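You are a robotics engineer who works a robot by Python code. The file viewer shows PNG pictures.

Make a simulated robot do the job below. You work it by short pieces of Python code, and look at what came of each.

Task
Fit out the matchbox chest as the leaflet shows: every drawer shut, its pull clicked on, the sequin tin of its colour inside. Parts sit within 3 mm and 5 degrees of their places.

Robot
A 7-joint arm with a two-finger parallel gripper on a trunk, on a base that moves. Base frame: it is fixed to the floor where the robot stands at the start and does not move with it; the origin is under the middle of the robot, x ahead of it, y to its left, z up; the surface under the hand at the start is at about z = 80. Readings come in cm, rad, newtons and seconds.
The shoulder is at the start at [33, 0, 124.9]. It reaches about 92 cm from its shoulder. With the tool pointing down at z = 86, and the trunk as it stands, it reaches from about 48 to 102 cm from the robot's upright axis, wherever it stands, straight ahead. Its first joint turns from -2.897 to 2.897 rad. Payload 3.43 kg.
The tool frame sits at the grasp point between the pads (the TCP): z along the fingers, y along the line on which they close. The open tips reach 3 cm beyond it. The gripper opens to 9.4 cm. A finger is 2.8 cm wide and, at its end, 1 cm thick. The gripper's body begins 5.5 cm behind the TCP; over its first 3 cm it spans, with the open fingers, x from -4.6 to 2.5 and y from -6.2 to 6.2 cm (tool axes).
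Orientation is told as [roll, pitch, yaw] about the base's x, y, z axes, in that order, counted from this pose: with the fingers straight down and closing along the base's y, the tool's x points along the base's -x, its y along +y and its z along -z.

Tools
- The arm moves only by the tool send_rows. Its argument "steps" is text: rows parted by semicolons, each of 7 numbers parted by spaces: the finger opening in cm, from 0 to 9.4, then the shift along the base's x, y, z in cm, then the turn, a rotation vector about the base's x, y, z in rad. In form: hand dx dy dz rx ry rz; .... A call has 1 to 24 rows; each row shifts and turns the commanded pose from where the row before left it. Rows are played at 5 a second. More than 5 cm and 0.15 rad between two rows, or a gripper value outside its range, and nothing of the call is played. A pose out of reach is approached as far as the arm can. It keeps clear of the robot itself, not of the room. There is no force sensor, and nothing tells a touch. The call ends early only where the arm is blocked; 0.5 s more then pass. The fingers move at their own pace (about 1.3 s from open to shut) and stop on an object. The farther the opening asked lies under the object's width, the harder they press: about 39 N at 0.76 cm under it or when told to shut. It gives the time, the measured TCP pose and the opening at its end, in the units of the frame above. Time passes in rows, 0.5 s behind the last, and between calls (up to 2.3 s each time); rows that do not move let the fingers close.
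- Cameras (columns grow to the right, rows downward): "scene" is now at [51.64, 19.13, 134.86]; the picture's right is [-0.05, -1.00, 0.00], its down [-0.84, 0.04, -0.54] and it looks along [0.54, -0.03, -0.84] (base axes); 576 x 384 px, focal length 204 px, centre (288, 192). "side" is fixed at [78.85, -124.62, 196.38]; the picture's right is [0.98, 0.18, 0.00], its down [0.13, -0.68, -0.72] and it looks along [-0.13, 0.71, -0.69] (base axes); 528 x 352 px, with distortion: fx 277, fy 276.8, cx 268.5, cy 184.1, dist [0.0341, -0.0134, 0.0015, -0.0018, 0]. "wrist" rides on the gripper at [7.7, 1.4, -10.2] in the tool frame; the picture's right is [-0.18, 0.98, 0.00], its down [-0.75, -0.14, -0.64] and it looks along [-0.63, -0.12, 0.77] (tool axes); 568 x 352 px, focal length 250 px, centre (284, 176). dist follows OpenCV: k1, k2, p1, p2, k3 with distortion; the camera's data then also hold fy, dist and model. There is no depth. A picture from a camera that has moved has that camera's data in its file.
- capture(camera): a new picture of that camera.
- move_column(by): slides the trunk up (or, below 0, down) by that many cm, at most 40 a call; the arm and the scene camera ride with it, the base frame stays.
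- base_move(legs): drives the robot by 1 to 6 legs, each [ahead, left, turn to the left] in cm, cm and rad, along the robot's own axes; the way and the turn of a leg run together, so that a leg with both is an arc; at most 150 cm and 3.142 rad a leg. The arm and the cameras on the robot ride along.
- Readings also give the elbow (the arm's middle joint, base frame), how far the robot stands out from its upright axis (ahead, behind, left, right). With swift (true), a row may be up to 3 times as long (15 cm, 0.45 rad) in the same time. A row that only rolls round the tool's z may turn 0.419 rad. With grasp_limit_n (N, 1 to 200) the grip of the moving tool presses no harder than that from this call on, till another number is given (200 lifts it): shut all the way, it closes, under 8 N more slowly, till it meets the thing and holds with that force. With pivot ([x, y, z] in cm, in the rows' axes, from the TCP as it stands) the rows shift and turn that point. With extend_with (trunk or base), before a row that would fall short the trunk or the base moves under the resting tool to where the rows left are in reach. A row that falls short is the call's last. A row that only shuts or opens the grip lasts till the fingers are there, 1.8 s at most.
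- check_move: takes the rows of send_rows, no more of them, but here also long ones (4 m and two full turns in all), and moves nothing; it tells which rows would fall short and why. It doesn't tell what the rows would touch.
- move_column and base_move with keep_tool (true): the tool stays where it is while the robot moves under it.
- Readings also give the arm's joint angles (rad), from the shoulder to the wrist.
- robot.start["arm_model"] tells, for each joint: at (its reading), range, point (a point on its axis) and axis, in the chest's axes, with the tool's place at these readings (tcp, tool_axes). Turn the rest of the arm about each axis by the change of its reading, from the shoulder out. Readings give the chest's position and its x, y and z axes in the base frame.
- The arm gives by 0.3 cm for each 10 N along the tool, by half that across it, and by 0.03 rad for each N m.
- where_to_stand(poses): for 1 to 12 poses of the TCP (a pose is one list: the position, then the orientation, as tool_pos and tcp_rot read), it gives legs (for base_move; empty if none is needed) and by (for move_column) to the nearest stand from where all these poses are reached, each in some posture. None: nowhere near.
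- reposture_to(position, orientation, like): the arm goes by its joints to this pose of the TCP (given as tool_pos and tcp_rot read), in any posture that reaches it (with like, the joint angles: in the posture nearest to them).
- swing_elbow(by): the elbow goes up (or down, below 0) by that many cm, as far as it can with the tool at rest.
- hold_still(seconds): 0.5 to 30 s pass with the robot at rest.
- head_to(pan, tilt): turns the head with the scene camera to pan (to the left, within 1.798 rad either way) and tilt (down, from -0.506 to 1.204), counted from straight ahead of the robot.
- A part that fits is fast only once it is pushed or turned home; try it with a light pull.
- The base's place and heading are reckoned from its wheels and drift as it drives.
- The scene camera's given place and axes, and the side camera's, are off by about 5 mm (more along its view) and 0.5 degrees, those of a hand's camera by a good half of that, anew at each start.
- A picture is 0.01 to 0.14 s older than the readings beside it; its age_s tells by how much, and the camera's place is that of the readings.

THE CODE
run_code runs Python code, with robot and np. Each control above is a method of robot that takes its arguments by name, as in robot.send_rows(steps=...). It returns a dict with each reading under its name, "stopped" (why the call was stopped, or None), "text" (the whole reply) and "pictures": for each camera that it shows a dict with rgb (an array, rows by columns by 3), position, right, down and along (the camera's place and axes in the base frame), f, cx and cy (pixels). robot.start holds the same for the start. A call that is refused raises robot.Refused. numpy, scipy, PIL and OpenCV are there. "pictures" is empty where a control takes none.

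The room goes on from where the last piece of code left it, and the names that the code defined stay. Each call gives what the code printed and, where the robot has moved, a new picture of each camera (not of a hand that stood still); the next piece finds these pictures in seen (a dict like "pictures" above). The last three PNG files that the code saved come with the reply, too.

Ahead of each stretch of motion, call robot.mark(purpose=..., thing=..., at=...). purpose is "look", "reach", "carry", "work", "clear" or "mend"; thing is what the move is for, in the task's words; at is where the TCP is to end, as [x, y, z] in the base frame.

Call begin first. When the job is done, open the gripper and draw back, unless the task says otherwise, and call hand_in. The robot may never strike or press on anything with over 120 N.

Request:
begin()

```text
The code runs in /workdir/runs/start0.
time: 0.0
tool_pos: [61.22, 23.22, 115.94]
tcp_rot: [0.002, 0.001, 0.001]
finger_gap: 9.44
joint angles: [-1.609, 1.456, 1.138, 2.012, -1.653, -2.011, -0.396]
elbow: [34.56, 36.95, 122.11]
trunk travel left (down, up): [-44.4, 16.6]
robot x, y, heading: [0.03, 0.1, -0.002]
stands out: [69.0, 45.0, 44.0, 29.0]
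chest position: [33.02, -0.07, 124.85]
chest axes: [[1.0, 0.0, -0.0001], [0.0, 1.0, -0.0001], [0.0001, 0.0001, 1.0]]
head pan, tilt: [-0.052, 1.002]
at 0 s; pictures: scene, wrist, side
```

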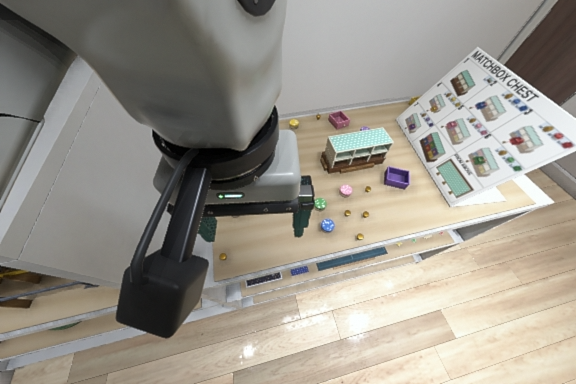

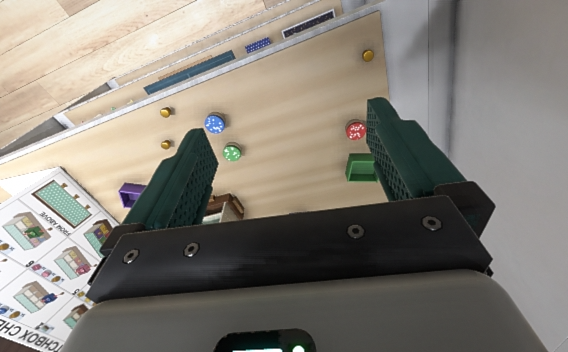

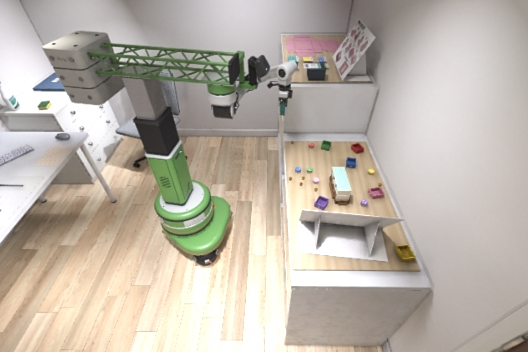

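```python
from PIL import Image
import cv2, os
print(os.getcwd())
S=robot.start
for k,v in S.items():
    if k not in('pictures','text'): print(k,v)
for c,p in S['pictures'].items():
    print(c,{k:v for k,v in p.items() if k!='rgb'})
def up(img,box,s,name):
    x0,y0,x1,y1=box
    im=Image.fromarray(np.ascontiguousarray(img[y0:y1,x0:x1])).resize((int((x1-x0)*s),int((y1-y0)*s)),Image.LANCZOS)
    im.save(name)
up(S['pictures']['scene']['rgb'],(390,35,576,215),6,'a.png')
up(S['pictures']['scene']['rgb'],(270,90,440,260),6,'b.png')
up(S['pictures']['side']['rgb'],(270,125,440,285),6,'c.png')
```

```text
/workdir/runs/start0
stopped None
time 0.0
tool_pos [61.22, 23.22, 115.94]
tcp_rot [0.002, 0.001, 0.001]
finger_gap 9.44
joint angles [-1.609, 1.456, 1.138, 2.012, -1.653, -2.011, -0.396]
elbow [34.56, 36.95, 122.11]
trunk travel left (down, up) [-44.4, 16.6]
robot x, y, heading [0.03, 0.1, -0.002]
stands out [69.0, 45.0, 44.0, 29.0]
chest position [33.02, -0.07, 124.85]
chest axes [[1.0, 0.0, -0.0001], [0.0, 1.0, -0.0001], [0.0001, 0.0001, 1.0]]
head pan, tilt [-0.052, 1.002]
arm_model {'at': [-1.60989, 1.45578, 1.1383, 2.01236, -1.653, -2.0101, -0.39602], 'range': [[-2.86234, 2.86234], [-1.15192, 2.16421], [-2.56563, 2.56563], [0.03491, 2.56563], [-2.86234, 2.86234], [-2.00713, 2.00713], [-3.00197, 3.00197]], 'point': [[-0.02, -0.02, 10.03], [-0.02, -0.02, 0.03], [-0.45, 11.03, -1.25], [1.94, 37.12, -2.66], [12.05, 36.95, 2.1], [28.24, 23.18, 11.62], [28.25, 23.18, 4.62]], 'axis': [[0.0001, 0.0001, -1.0], [0.9992, 0.039, 0.0001], [-0.0387, 0.9927, -0.1146], [0.423, -0.0876, -0.9019], [0.835, -0.3489, 0.4255], [-0.3855, -0.9227, -0.0001], [0.0003, 0.0, -1.0]], 'slides': [False, False, False, False, False, False, False], 'tcp': [28.25, 23.18, -8.88], 'tool_axes': [[-1.0, -0.0003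, -0.0003], [-0.0003, 1.0, 0.0], [0.0003, 0.0, -1.0]]}
scene {'position': array([ 51.64,  19.13, 134.86]), 'right': array([-5.230e-02, -9.986e-01,  1.000e-04]), 'down': array([-0.8416,  0.044 , -0.5384]), 'along': array([ 0.5376, -0.0283, -0.8427]), 'f': 203.5, 'cx': 288.0, 'cy': 192.0, 'age_s': 0.037}
wrist {'position': array([ 53.63,  24.69, 126.04]), 'right': array([1.836e-01, 9.830e-01, 4.000e-04]), 'down': array([ 0.7526, -0.1409,  0.6431]), 'along': array([ 0.6323, -0.1177, -0.7658]), 'f': 249.8, 'cx': 284.0, 'cy': 176.0, 'age_s': 0.039}
side {'position': array([  78.85, -124.62,  196.38]), 'right': array([0.9832, 0.1828, 0.    ]), 'down': array([ 0.1269, -0.6828, -0.7195]), 'along': array([-0.1315,  0.7074, -0.6945]), 'f': 277.0, 'cx': 268.5, 'cy': 184.1, 'fy': 276.8, 'dist': array([ 0.0341, -0.0134,  0.0015, -0.0018,  0.    ]), 'model': 'radial', 'age_s': 0.104}
at 0 s; pictures: a.png, b.png, c.png
```

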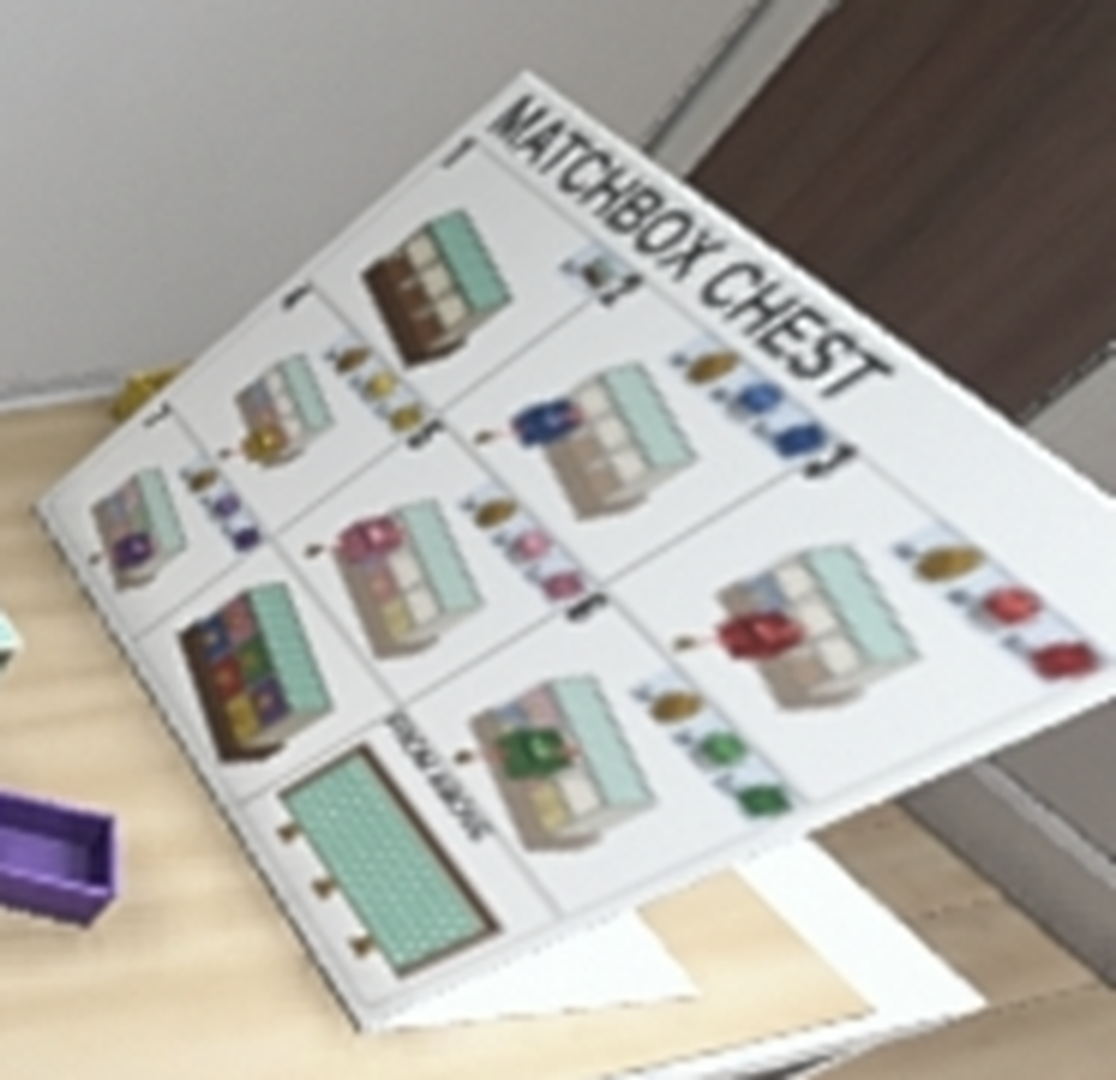

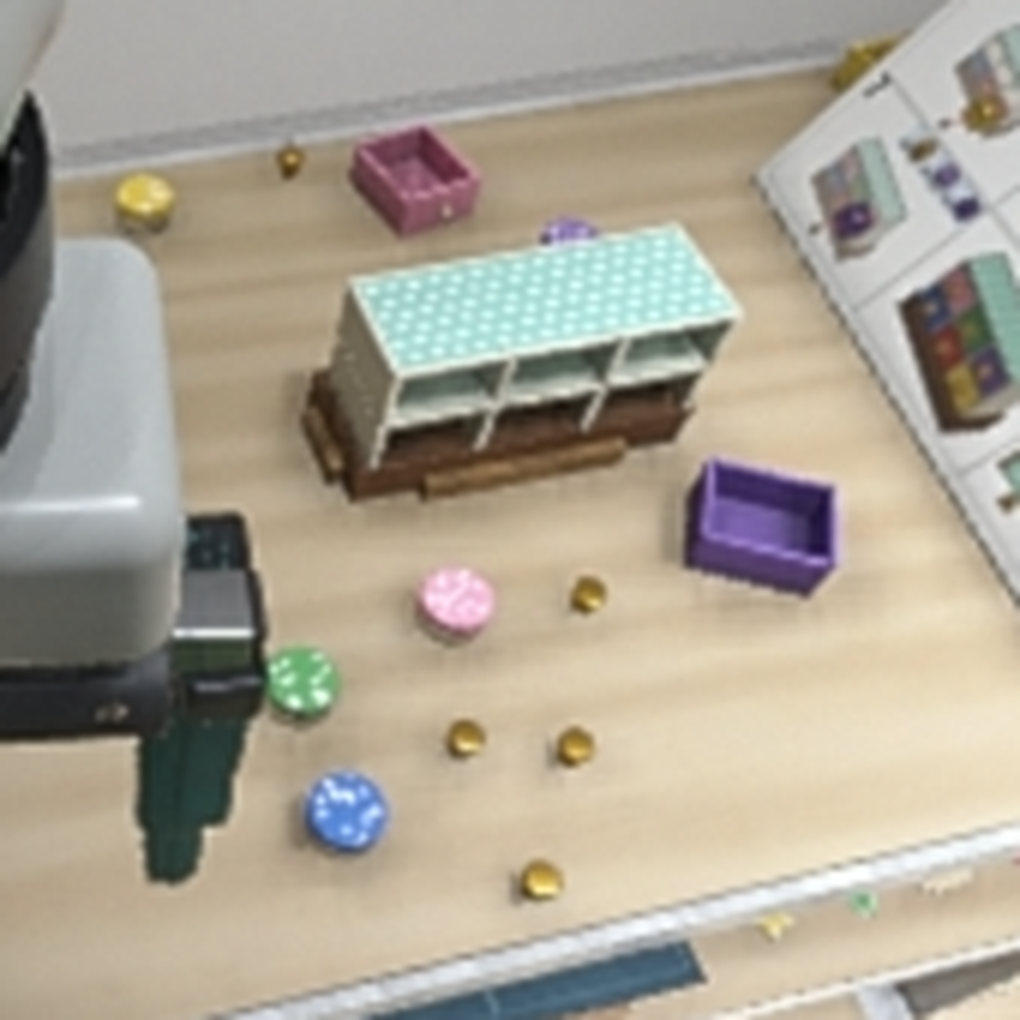

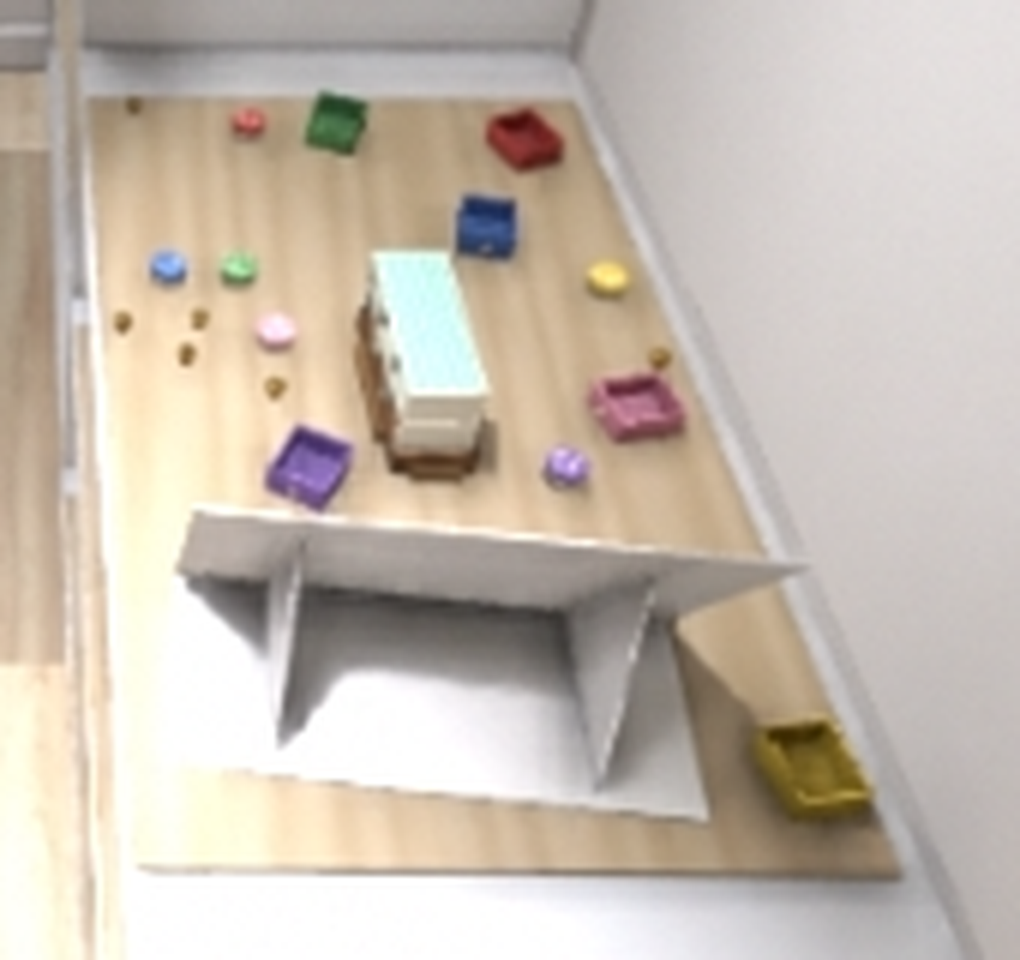

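```python
def proj(p,X):
    X=np.asarray(X,float); d=X-p['position']
    x=d@p['right'];y=d@p['down'];z=d@p['along']
    u=x/z;v=y/z
    if 'dist' in p:
        k1,k2,p1,p2,k3=p['dist'];r2=u*u+v*v;rad=1+k1*r2+k2*r2**2+k3*r2**3
        u,v=u*rad+2*p1*u*v+p2*(r2+2*u*u), v*rad+p1*(r2+2*v*v)+2*p2*u*v
    return np.stack([p['cx']+p['f']*u,p['cy']+p.get('fy',p['f'])*v],-1)
def ray(p,uv):
    u=(uv[0]-p['cx'])/p['f'];v=(uv[1]-p['cy'])/p.get('fy',p['f'])
    if 'dist' in p:
        K=np.array([[p['f'],0,p['cx']],[0,p['fy'],p['cy']],[0,0,1]])
        u,v=cv2.undistortPoints(np.array([[uv]],float),K,np.array(p['dist']))[0,0]
    d=p['right']*u+p['down']*v+p['along']
    return d/np.linalg.norm(d)
def onz(p,uv,z):
    d=ray(p,uv);return p['position']+d*(z-p['position'][2])/d[2]
def tri(obs):
    A=np.zeros((3,3));b=np.zeros(3)
    for p,uv in obs:
        d=ray(p,uv);M=np.eye(3)-np.outer(d,d);A+=M;b+=M@p['position']
    X=np.linalg.solve(A,b)
    return X,[np.round(proj(p,X)-uv,1) for p,uv in obs]
def ortho(p,xr,yr,z,s,name=None,grid=5):
    # up = +x, left = +y
    H=int((xr[1]-xr[0])*s);W=int((yr[1]-yr[0])*s)
    xs=xr[1]-(np.arange(H)+.5)/s; ys=yr[1]-(np.arange(W)+.5)/s
    X=np.stack([xs[:,None]+0*ys[None],0*xs[:,None]+ys[None],np.full((H,W),z)],-1)
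    uv=proj(p,X).astype(np.float32)
    im=cv2.remap(p['rgb'],uv[...,0],uv[...,1],cv2.INTER_CUBIC)
    im[((X-p['position'])@p['along'])<=0]=0
    if grid:
        for x in np.arange(np.ceil(xr[0]/grid)*grid,xr[1],grid):
            r=int((xr[1]-x)*s);cv2.line(im,(0,r),(12,r),(255,0,0),1);cv2.putText(im,'%g'%x,(14,r+4),0,.4,(255,0,0),1)
            for y in np.arange(np.ceil(yr[0]/grid)*grid,yr[1],grid):
                cv2.circle(im,(int((yr[1]-y)*s),r),1,(255,0,0),-1)
        for y in np.arange(np.ceil(yr[0]/grid)*grid,yr[1],grid):
            c=int((yr[1]-y)*s);cv2.line(im,(c,0),(c,12),(255,0,0),1);cv2.putText(im,'%g'%y,(c-8,24),0,.4,(255,0,0),1)
    if name: Image.fromarray(im).save(name)
    return im
P0=S['pictures']
ortho(P0['scene'],(45,115),(-60,50),80,12,'a.png');ortho(P0['side'],(45,115),(-60,50),80,12,'b.png')
# leaflet
src=np.array([[526,72],[1300,600],[360,1030],[35,508]],float)/6+[390,35]
src[1]=(592,133)
M=cv2.getPerspectiveTransform(np.float32([[0,0],[1300,0],[1300,1000],[0,1000]]),np.float32(src-0.5))
im=cv2.warpPerspective(P0['scene']['rgb'],M,(1300,1000),flags=cv2.INTER_CUBIC|cv2.WARP_INVERSE_MAP)
Image.fromarray(im).save('c.png')
```

```text
at 0 s; pictures: a.png, b.png, c.png
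```

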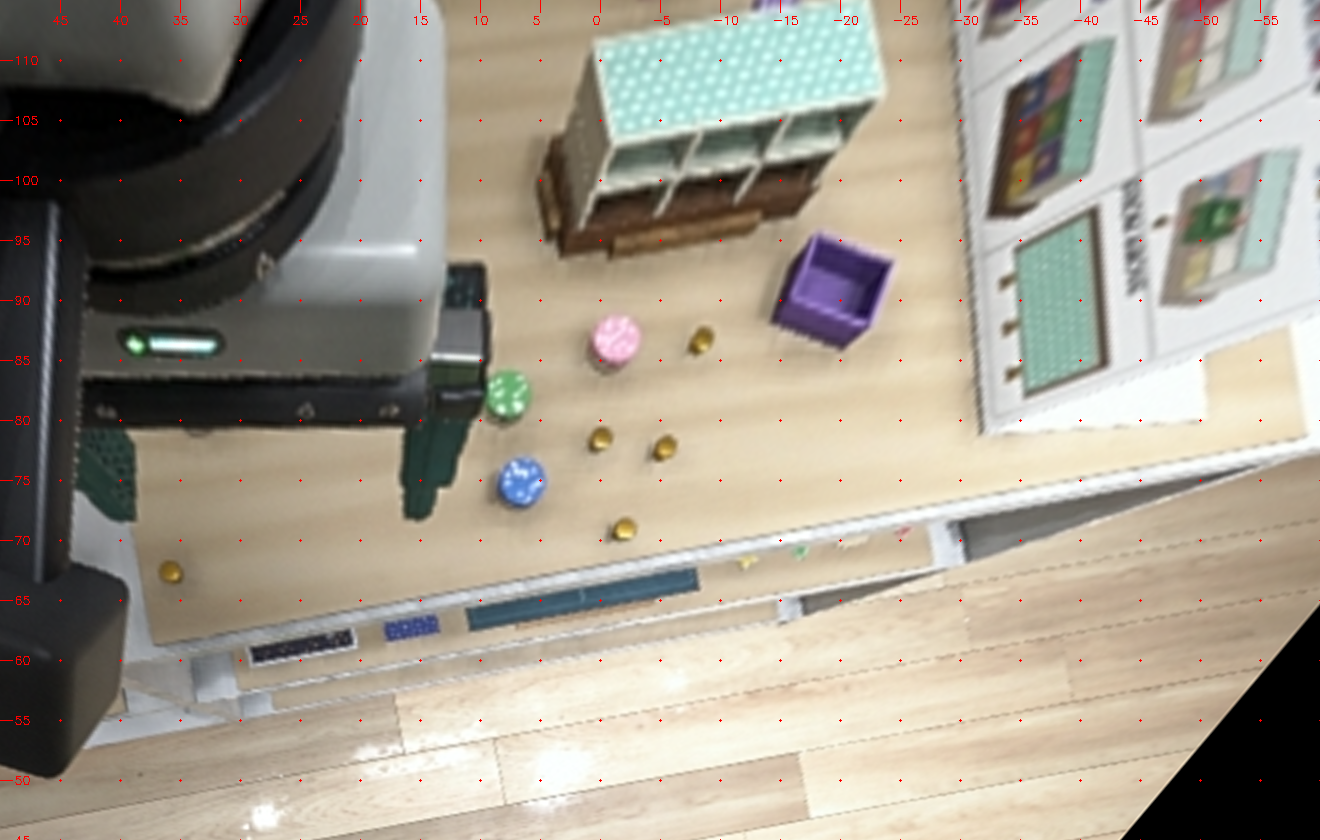

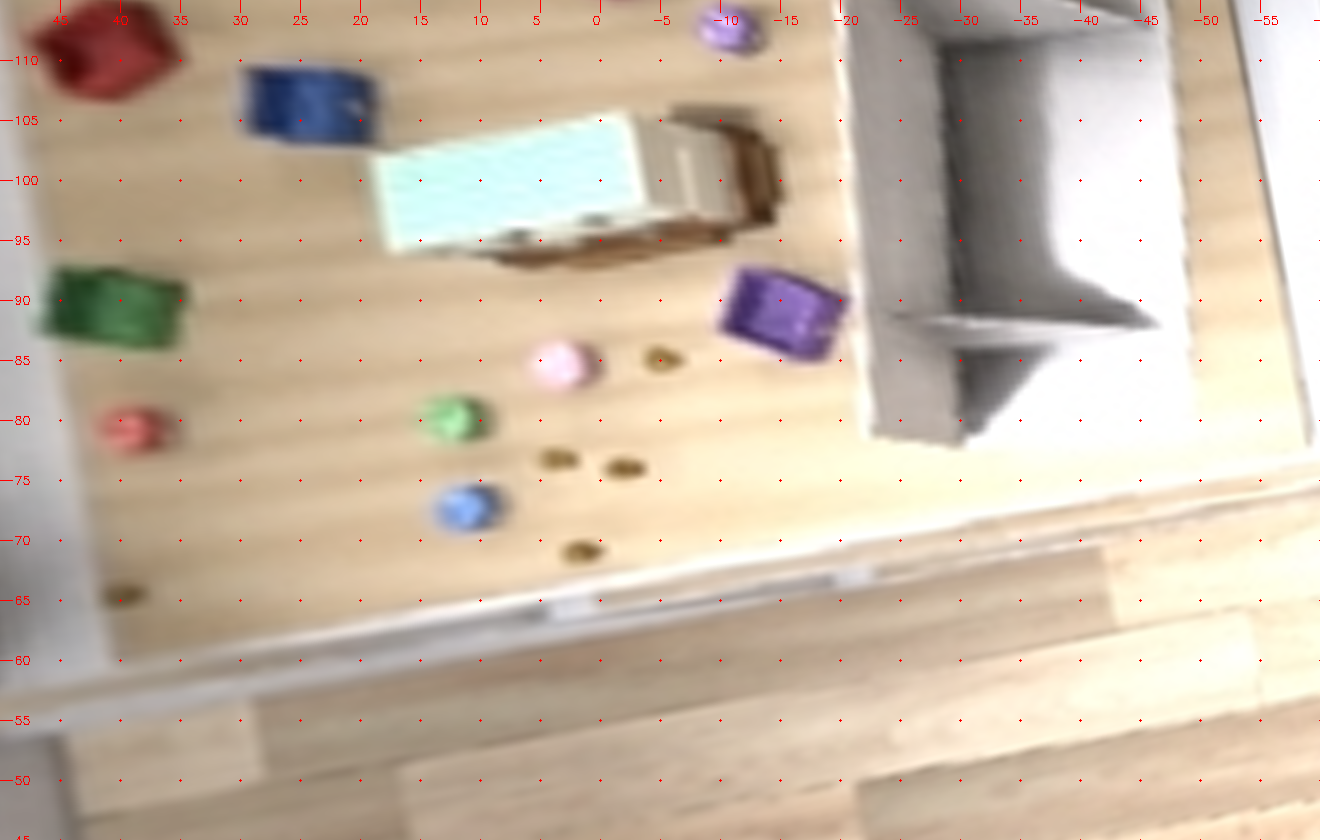

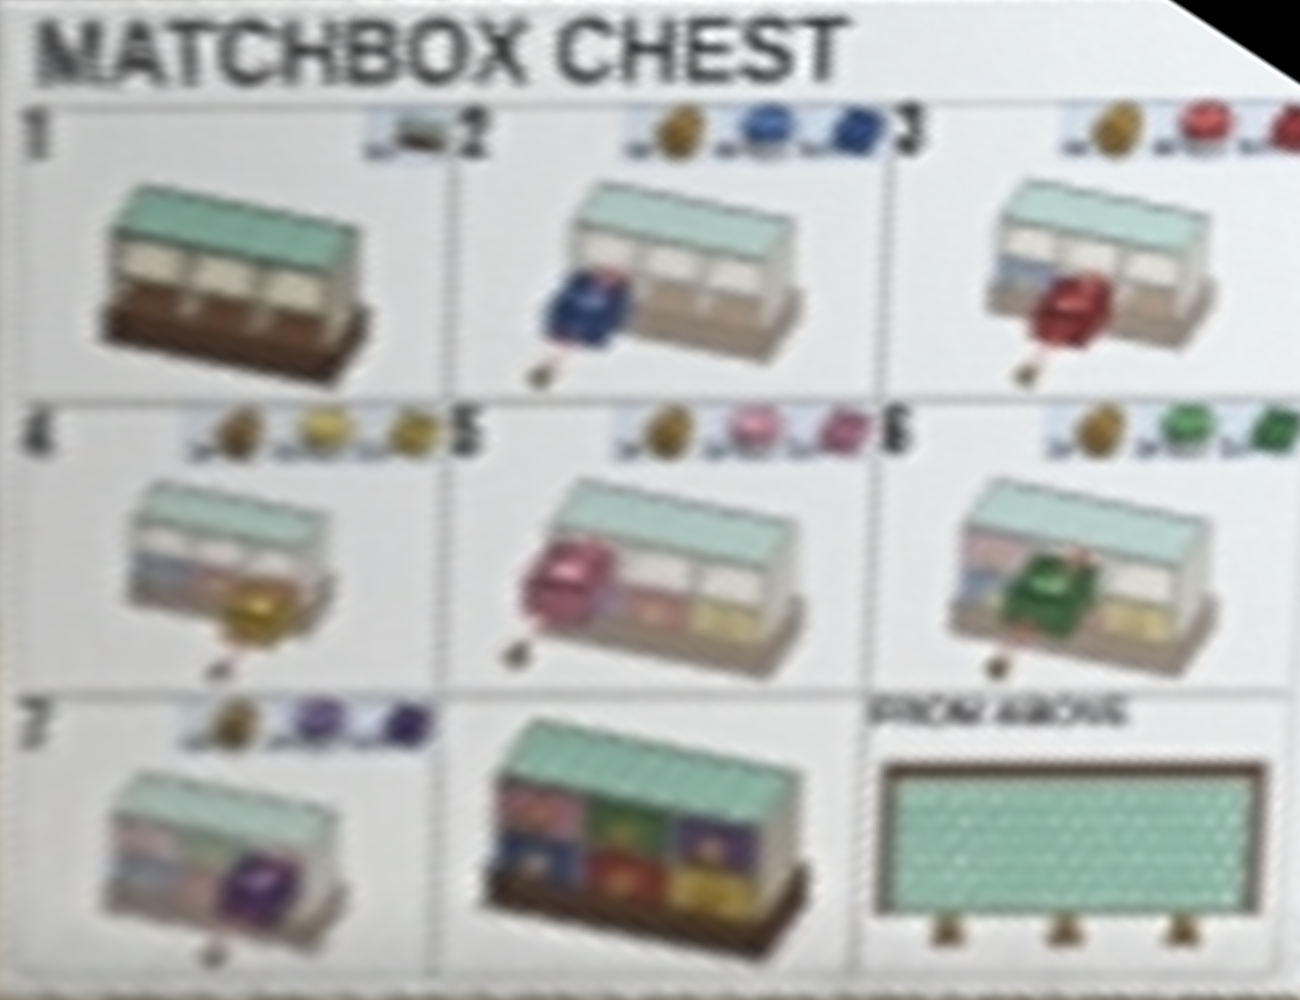

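```python
up(P0['side']['rgb'],(30,10,400,280),3.5,'a.png')
up(P0['wrist']['rgb'],(0,0,568,352),2.5,'b.png')
up(P0['scene']['rgb'],(110,100,340,345),5,'c.png')
sc=lambda x,y:(np.array([x,y])/6+[270,90]-.5)
sd=lambda x,y:(np.array([x,y])/6+[270,125]-.5)
for n,a,b in [('chest TFL',(400,375),(372,253)),('chest TFR',(742,312),(397,395)),('chest TBR',(680,226),(487,392)),('chest TBL',(352,280),(448,253)),
  ('pink tin',(457,598),(276,328)),('blue tin',(347,808),(168,264)),('green tin',(303,680),(238,266)),('yel tin',(146,195),(607,275)),('pull',(541,879),(122,320)),('pull',(466,737),(199,316)),('pull',(576,745),(186,352)),('pull',(589,593),(274,385)),('pull',(290,156),(659,355)),('purple tin',(570,232),(566,462))]:
    X,r=tri([(P0['scene'],sc(*a)),(P0['side'],sd(*b))]);print(n,X.round(1),r)
for n,b,z in [('blue',(487,220),83),('red',(524,132),83),('green',(337,117),83),('pink',(636,398),83),('purple',(310,460),83),('yellow',(812,760),83),('redtin',(248,119),82),('tbl BR',(900,875),80),('tbl BL',(578,100),80),('tbl FL',(88,98),80),('tbl FR',(138,868),80),('foot',(708,820),80),('foot',(670,615),80)]:
    print(n,onz(P0['side'],sd(*b),z).round(1))
print(tri([(P0['scene'],np.array([526,72])/6+[390,35]),(P0['side'],sd(808,568))]))
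print(onz(P0['scene'],np.array([35,508])/6+[390,35],80),onz(P0['scene'],np.array([360,1030])/6+[390,35],80))
```

```text
chest TFL [92.3  3.1 91.6] [array([-0.1, -0.3]), array([-0.1,  0.1])]
chest TFR [ 95.5 -15.1  91.1] [array([0.6, 1.3]), array([ 0.7, -0.4])]
chest TBR [102.8 -13.9  91.2] [array([-0.2, -0.6]), array([-0.3,  0.2])]
chest TBL [99.4  4.4 91.5] [array([-0.4, -1. ]), array([-0.4,  0.3])]
pink tin [84.4 -0.1 83.4] [array([0.2, 0.4]), array([ 0.2, -0.1])]
blue tin [73.   7.3 83.8] [array([0.5, 1.2]), array([ 0.5, -0.2])]
green tin [80.   8.3 83.7] [array([0.2, 0.4]), array([ 0.2, -0.1])]
yel tin [116.9  13.6  83.3] [array([-0.5, -1. ]), array([-0.5,  0.5])]
pull [69.5 -1.  82.9] [array([0.8, 1.7]), array([ 0.7, -0.2])]
pull [76.8  0.9 82.9] [array([0.3, 0.8]), array([ 0.4, -0.1])]
pull [76.1 -4.3 82.7] [array([0.5, 1.1]), array([ 0.5, -0.2])]
pull [84.9 -7.3 82.5] [array([0.3, 0.6]), array([ 0.3, -0.1])]
pull [121.4   3.5  82.4] [array([-0.3, -0.7]), array([-0.4,  0.3])]
purple tin [111.7 -13.   83. ] [array([0.1, 0.2]), array([ 0.1, -0.1])]
blue [105.5  21.5  83. ]
red [110.1  38.4  83. ]
green [89.  37.5 83. ]
pink [118.7  -3.3  83. ]
purple [ 88.5 -17.2  83. ]
yellow [128.5 -41.9  83. ]
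redtin [79.  36.6 82. ]
tbl BR [134.6 -48.9  80. ]
tbl BL [117.5  50.5  80. ]
tbl FL [59.7 40.2 80. ]
tbl FR [ 77.9 -59.2  80. ]
foot [121.  -46.8  80. ]
foot [120.2 -26.9  80. ]
(array([120.38246458, -43.14915281, 106.12471951]), [array([-0.2, -0.9]), array([-0.5,  0.4])])
[119.78850695 -29.14423832  80.        ] [ 78.73376278 -31.91213251  80.        ]
at 0 s; pictures: a.png, b.png, c.png
```

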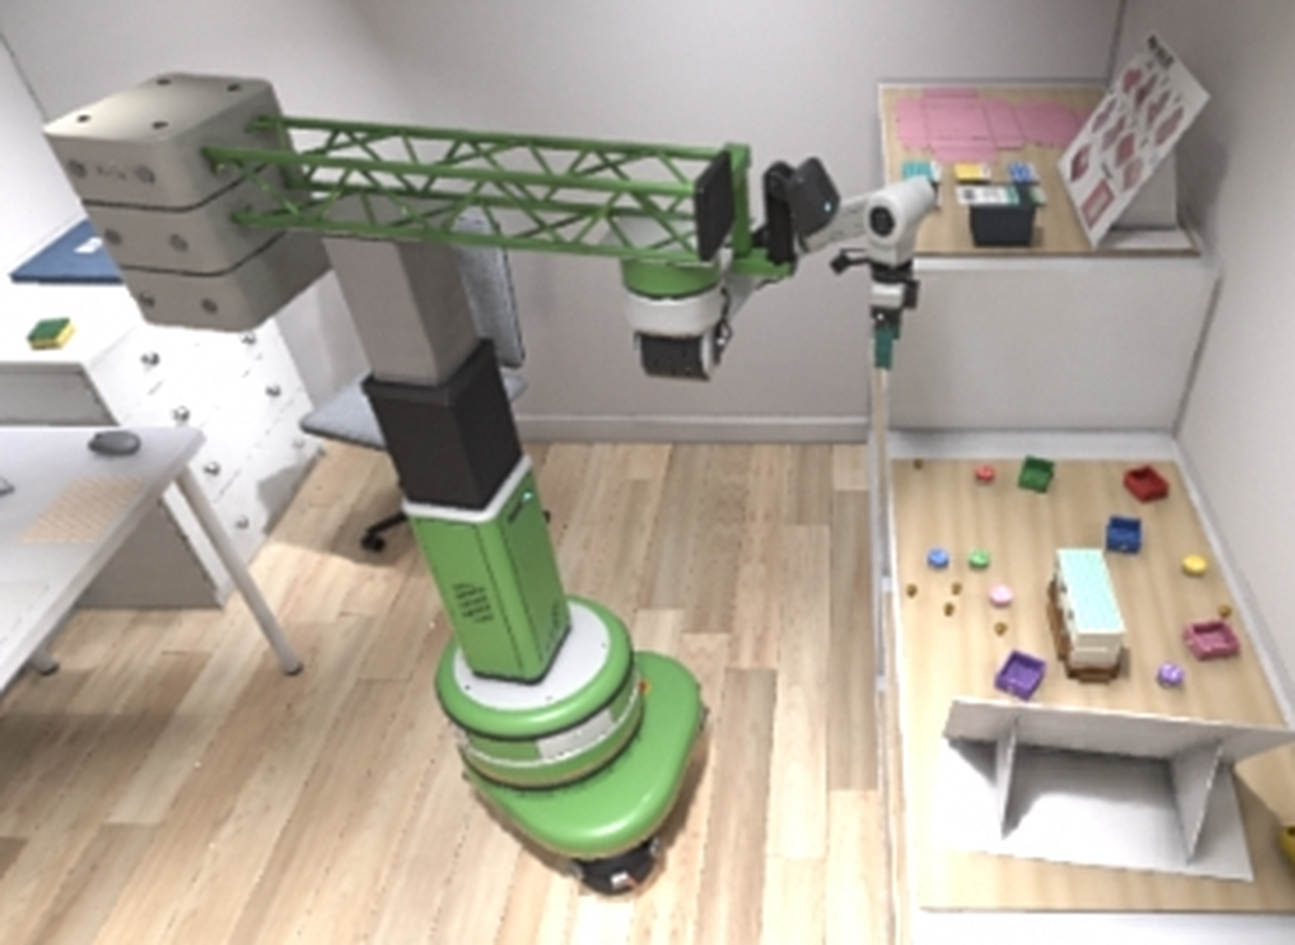

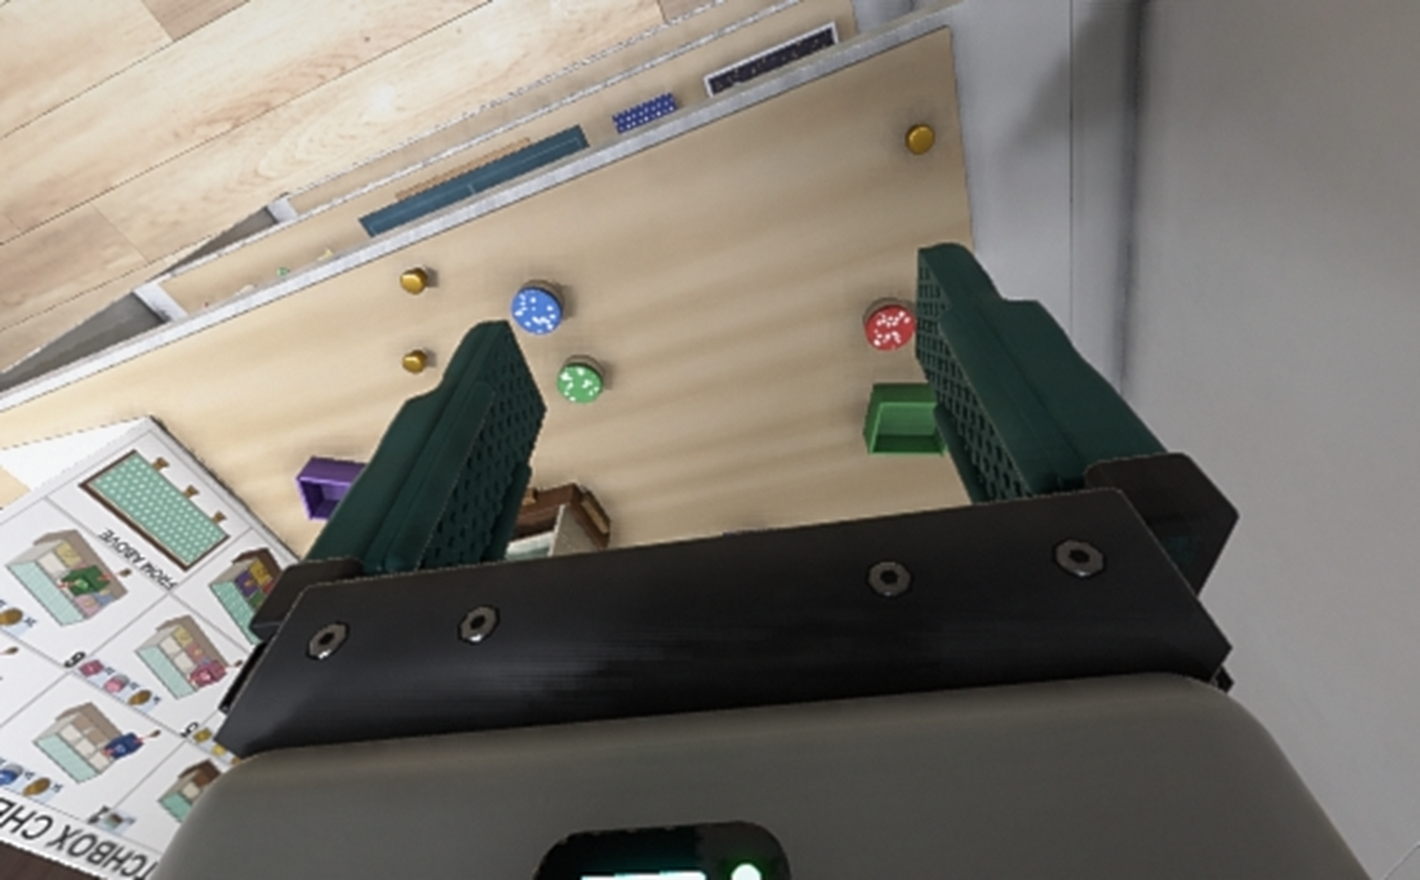

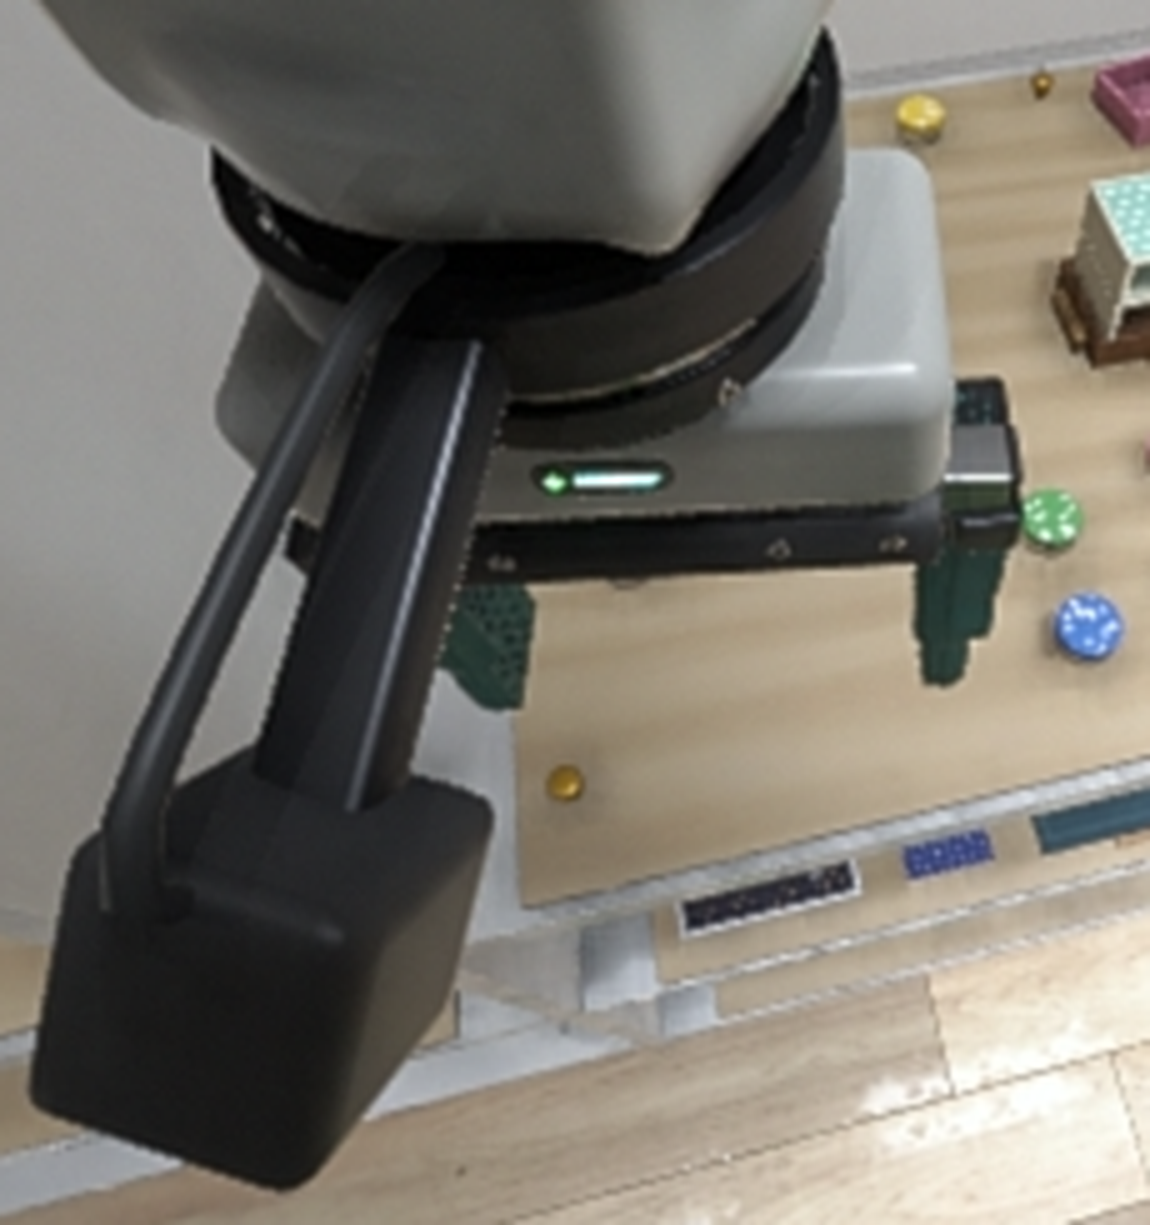

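```python
from scipy.spatial.transform import Rotation as Rot
from scipy.optimize import least_squares
np.set_printoptions(precision=3,suppress=True,linewidth=160)
R0=np.diag([-1.,1,-1])
def rpy2R(r): return Rot.from_euler('xyz',r).as_matrix()@R0
def R2rpy(R): return Rot.from_matrix(R@R0.T).as_euler('xyz')
def rv(v): return Rot.from_rotvec(v).as_matrix()
AM=S['arm_model']
def fk(q,full=False):
    R=np.eye(3);t=np.zeros(3);pts=[];ax=[]
    for i in range(7):
        a=np.array(AM['axis'][i]);a/=np.linalg.norm(a);p=np.array(AM['point'][i])
        pts.append(R@p+t);ax.append(R@a)
        Ri=rv(a*(q[i]-AM['at'][i]));t=R@(p-Ri@p)+t;R=R@Ri
    T=R@np.array(AM['tcp'])+t;Rt=R@np.array(AM['tool_axes']).T
    return (T,Rt,np.array(pts),np.array(ax)) if full else (T,Rt)
print(fk(np.zeros(7),True))
w=P0['wrist'];Rt=rpy2R(S['tcp_rot']);tp=np.array(S['tool_pos'])
wt=dict(w);wt['position']=Rt.T@(w['position']-tp)
for k in('right','down','along'):wt[k]=Rt.T@w[k]
print({k:v for k,v in wt.items() if k!='rgb'})
def onplane(p,uv,n,d):
    r=ray(p,uv);n=np.array(n,float);return p['position']+r*(d-p['position']@n)/(r@n)
for uv,y in [((919,252),4.72),((917,360),4.72),((940,410),4.72),((1030,495),4.72),((508,322),-4.72),((546,408),-4.72),((528,465),-4.72),((410,568),-4.72),((505,558),-4.72)]:
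    print(uv,onplane(wt,np.array(uv)/2.5-.5,[0,1,0],y))
s2=lambda x,y:np.array([x,y])/3.5+[30,10]
for z in(10,20,28): print('base front',z,onz(P0['side'],s2(705,710),z),onz(P0['side'],s2(665,810),z),onz(P0['side'],s2(600,855),z))
print('cab foot',onz(P0['side'],s2(880,430),79),onz(P0['side'],s2(1175,432),79))
print('cab top',onplane(P0['side'],s2(1215,262),[-.172,.985,0],38))
print(robot.check_move(steps='9 20 -15 -25 0 0 0')['text'])
print(robot.where_to_stand(poses=[[128.5,-42,84,0,0,0],[110,38,84,0,0,0]])['text'])
```

```text
(array([ -0.002,  -6.467, -90.471]), array([[-1., -0.,  0.],
       [-0.,  1.,  0.],
       [-0.,  0., -1.]]), array([[ -0.02 ,  -0.02 ,  10.03 ],
       [ -0.02 ,  -0.018,   0.03 ],
       [ -0.022,  -0.018, -11.102],
       [  3.734,  -0.013, -37.069],
       [ -0.018,  -0.01 , -47.596],
       [ -0.012,  -6.472, -69.971],
       [ -0.002,  -6.468, -76.971]]), array([[ 0.,  0., -1.],
       [-0., -1., -0.],
       [ 0.,  0., -1.],
       [-0., -1., -0.],
       [ 0.,  0., -1.],
       [-0., -1., -0.],
       [ 0.,  0., -1.]]))
{'position': array([  7.599,   1.498, -10.089]), 'right': array([-0.185,  0.983,  0.001]), 'down': array([-0.752, -0.14 , -0.644]), 'along': array([-0.633, -0.12 ,  0.765]), 'f': 249.8, 'cx': 284.0, 'cy': 176.0, 'age_s': 0.039}
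(919, 252) [1.577 4.72  2.31 ]
(917, 360) [-1.043  4.72   2.225]
(940, 410) [-1.044  4.72   0.31 ]
(1030, 495) [ 0.697  4.72  -3.899]
(508, 322) [ 1.134 -4.72   3.274]
(546, 408) [-1.484 -4.72   3.247]
(528, 465) [-1.532 -4.72   1.036]
(410, 568) [ 0.641 -4.72  -3.761]
(505, 558) [-1.814 -4.72  -1.582]
base front 10 [18.351 23.741 10.   ] [17.662 -6.386 10.   ] [  7.332 -20.05   10.   ]
base front 20 [21.597 15.781 20.   ] [ 20.945 -12.73   20.   ] [ 11.17  -25.661  20.   ]
base front 28 [24.194  9.413 28.   ] [ 23.571 -17.805  28.   ] [ 14.239 -30.149  28.   ]
cab foot [56.045 51.518 79.   ] [118.367  62.208  79.   ]
cab top [115.999  58.834 117.827]
every row is in reach
legs: [[37.5, -7.5, 0.0]]
by: -20.0
at 0 s; pictures: scene, wrist, side
```

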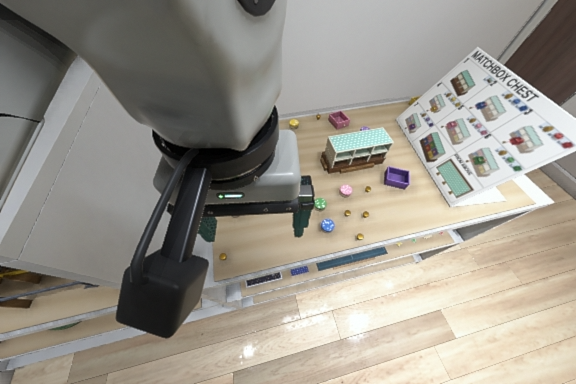

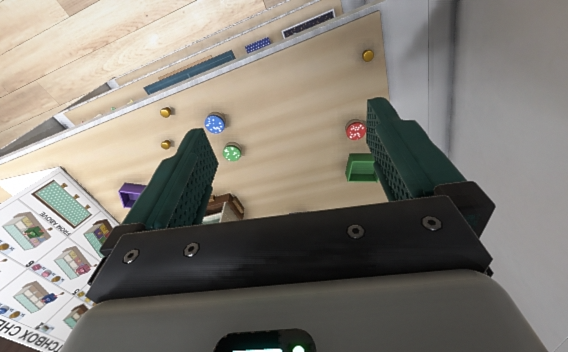

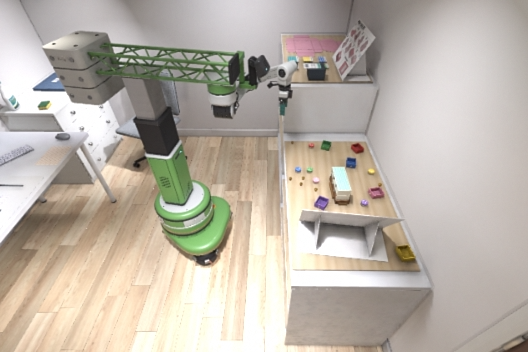

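```python
import pickle
LOG=[]   # every picture with its reading
def store(r,tag=''):
    global CUR
    if r.get('tool_pos') is not None: CUR=r
    for c,p in (r.get('pictures') or {}).items():
        q=dict(p);q['cam']=c;q['tag']=tag;q['tp']=np.array(CUR['tool_pos']);q['tR']=rpy2R(CUR['tcp_rot']);q['gap']=CUR['finger_gap'];q['q']=CUR['joint angles'];q['base']=CUR['robot x, y, heading'];q['chest']=CUR['chest position'];q['id']=len(LOG);LOG.append(q)
    return r
store(S,'start')
def brief(r):
    print('t',r['time'],'pos',r['tool_pos'],'rot',r['tcp_rot'],'gap',r['finger_gap'],'stopped',r['stopped'],'\n q',r['joint angles'],'elbow',r['elbow'],'base',r['robot x, y, heading'],'chest',r['chest position'])
robot.mark(purpose='reach',thing='blue sequin tin',at=[73,7.3,85])
r=store(robot.base_move(legs=[[21.5,0,0]]),'standA')
print(r['text']);print(r['pictures'].keys())
```

```text
time: 2.4
tool_pos: [82.25, 23.09, 115.91]
tcp_rot: [0.002, 0.001, -0.001]
finger_gap: 9.44
joint angles: [-1.609, 1.456, 1.138, 2.012, -1.653, -2.011, -0.396]
elbow: [55.81, 36.87, 122.5]
trunk travel left (down, up): [-44.4, 16.6]
robot x, y, heading: [20.79, -0.03, -0.003]
stands out: [69.0, 45.0, 44.0, 29.0]
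chest position: [54.0, -0.11, 124.87]
chest axes: [[1.0, -0.0017, -0.0002], [0.0017, 1.0, -0.0001], [0.0002, 0.0001, 1.0]]
head pan, tilt: [-0.052, 1.002]
dict_keys([])
at 2 s; pictures: scene, wrist, side
```

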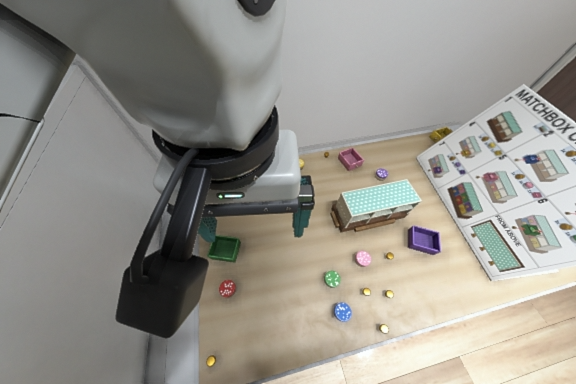

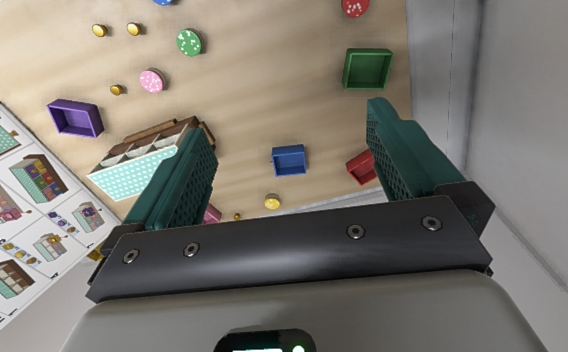

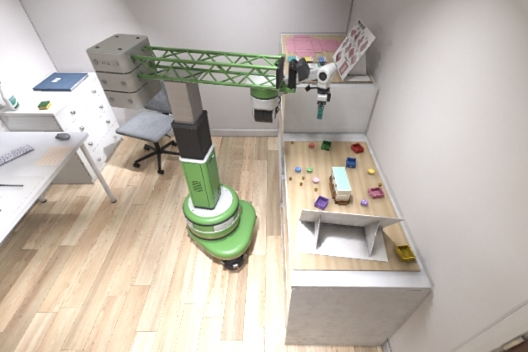

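```python
def cap(c,tag=''):
    r=robot.capture(camera=c);store(r,tag);return LOG[-1]
r=robot.capture(camera='wrist');print(r['text'],r.keys())
store({'pictures':seen},'standA')
P1={p['cam']:p for p in LOG[-3:]}
def camtool(p):
    Rc=np.stack([p['right'],p['down'],p['along']],1)
    return p['tR'].T@(p['position']-p['tp']),Rot.from_matrix(p['tR'].T@Rc).as_rotvec()
for p in LOG:
    if p['cam']=='wrist':print(camtool(p))
up(P1['wrist']['rgb'],(30,0,420,240),4,'a.png')
up(P1['scene']['rgb'],(290,115,470,345),6,'b.png')
up(P1['scene']['rgb'],(410,80,576,290),6,'c.png')
```

```text
taken dict_keys(['stopped', 'text', 'taken', 'pictures'])
(array([  7.599,   1.498, -10.089]), array([-0.506, -0.613,  1.676]))
(array([  7.581,   1.412, -10.03 ]), array([-0.503, -0.611,  1.675]))
at 2 s; pictures: a.png, b.png, c.png
```

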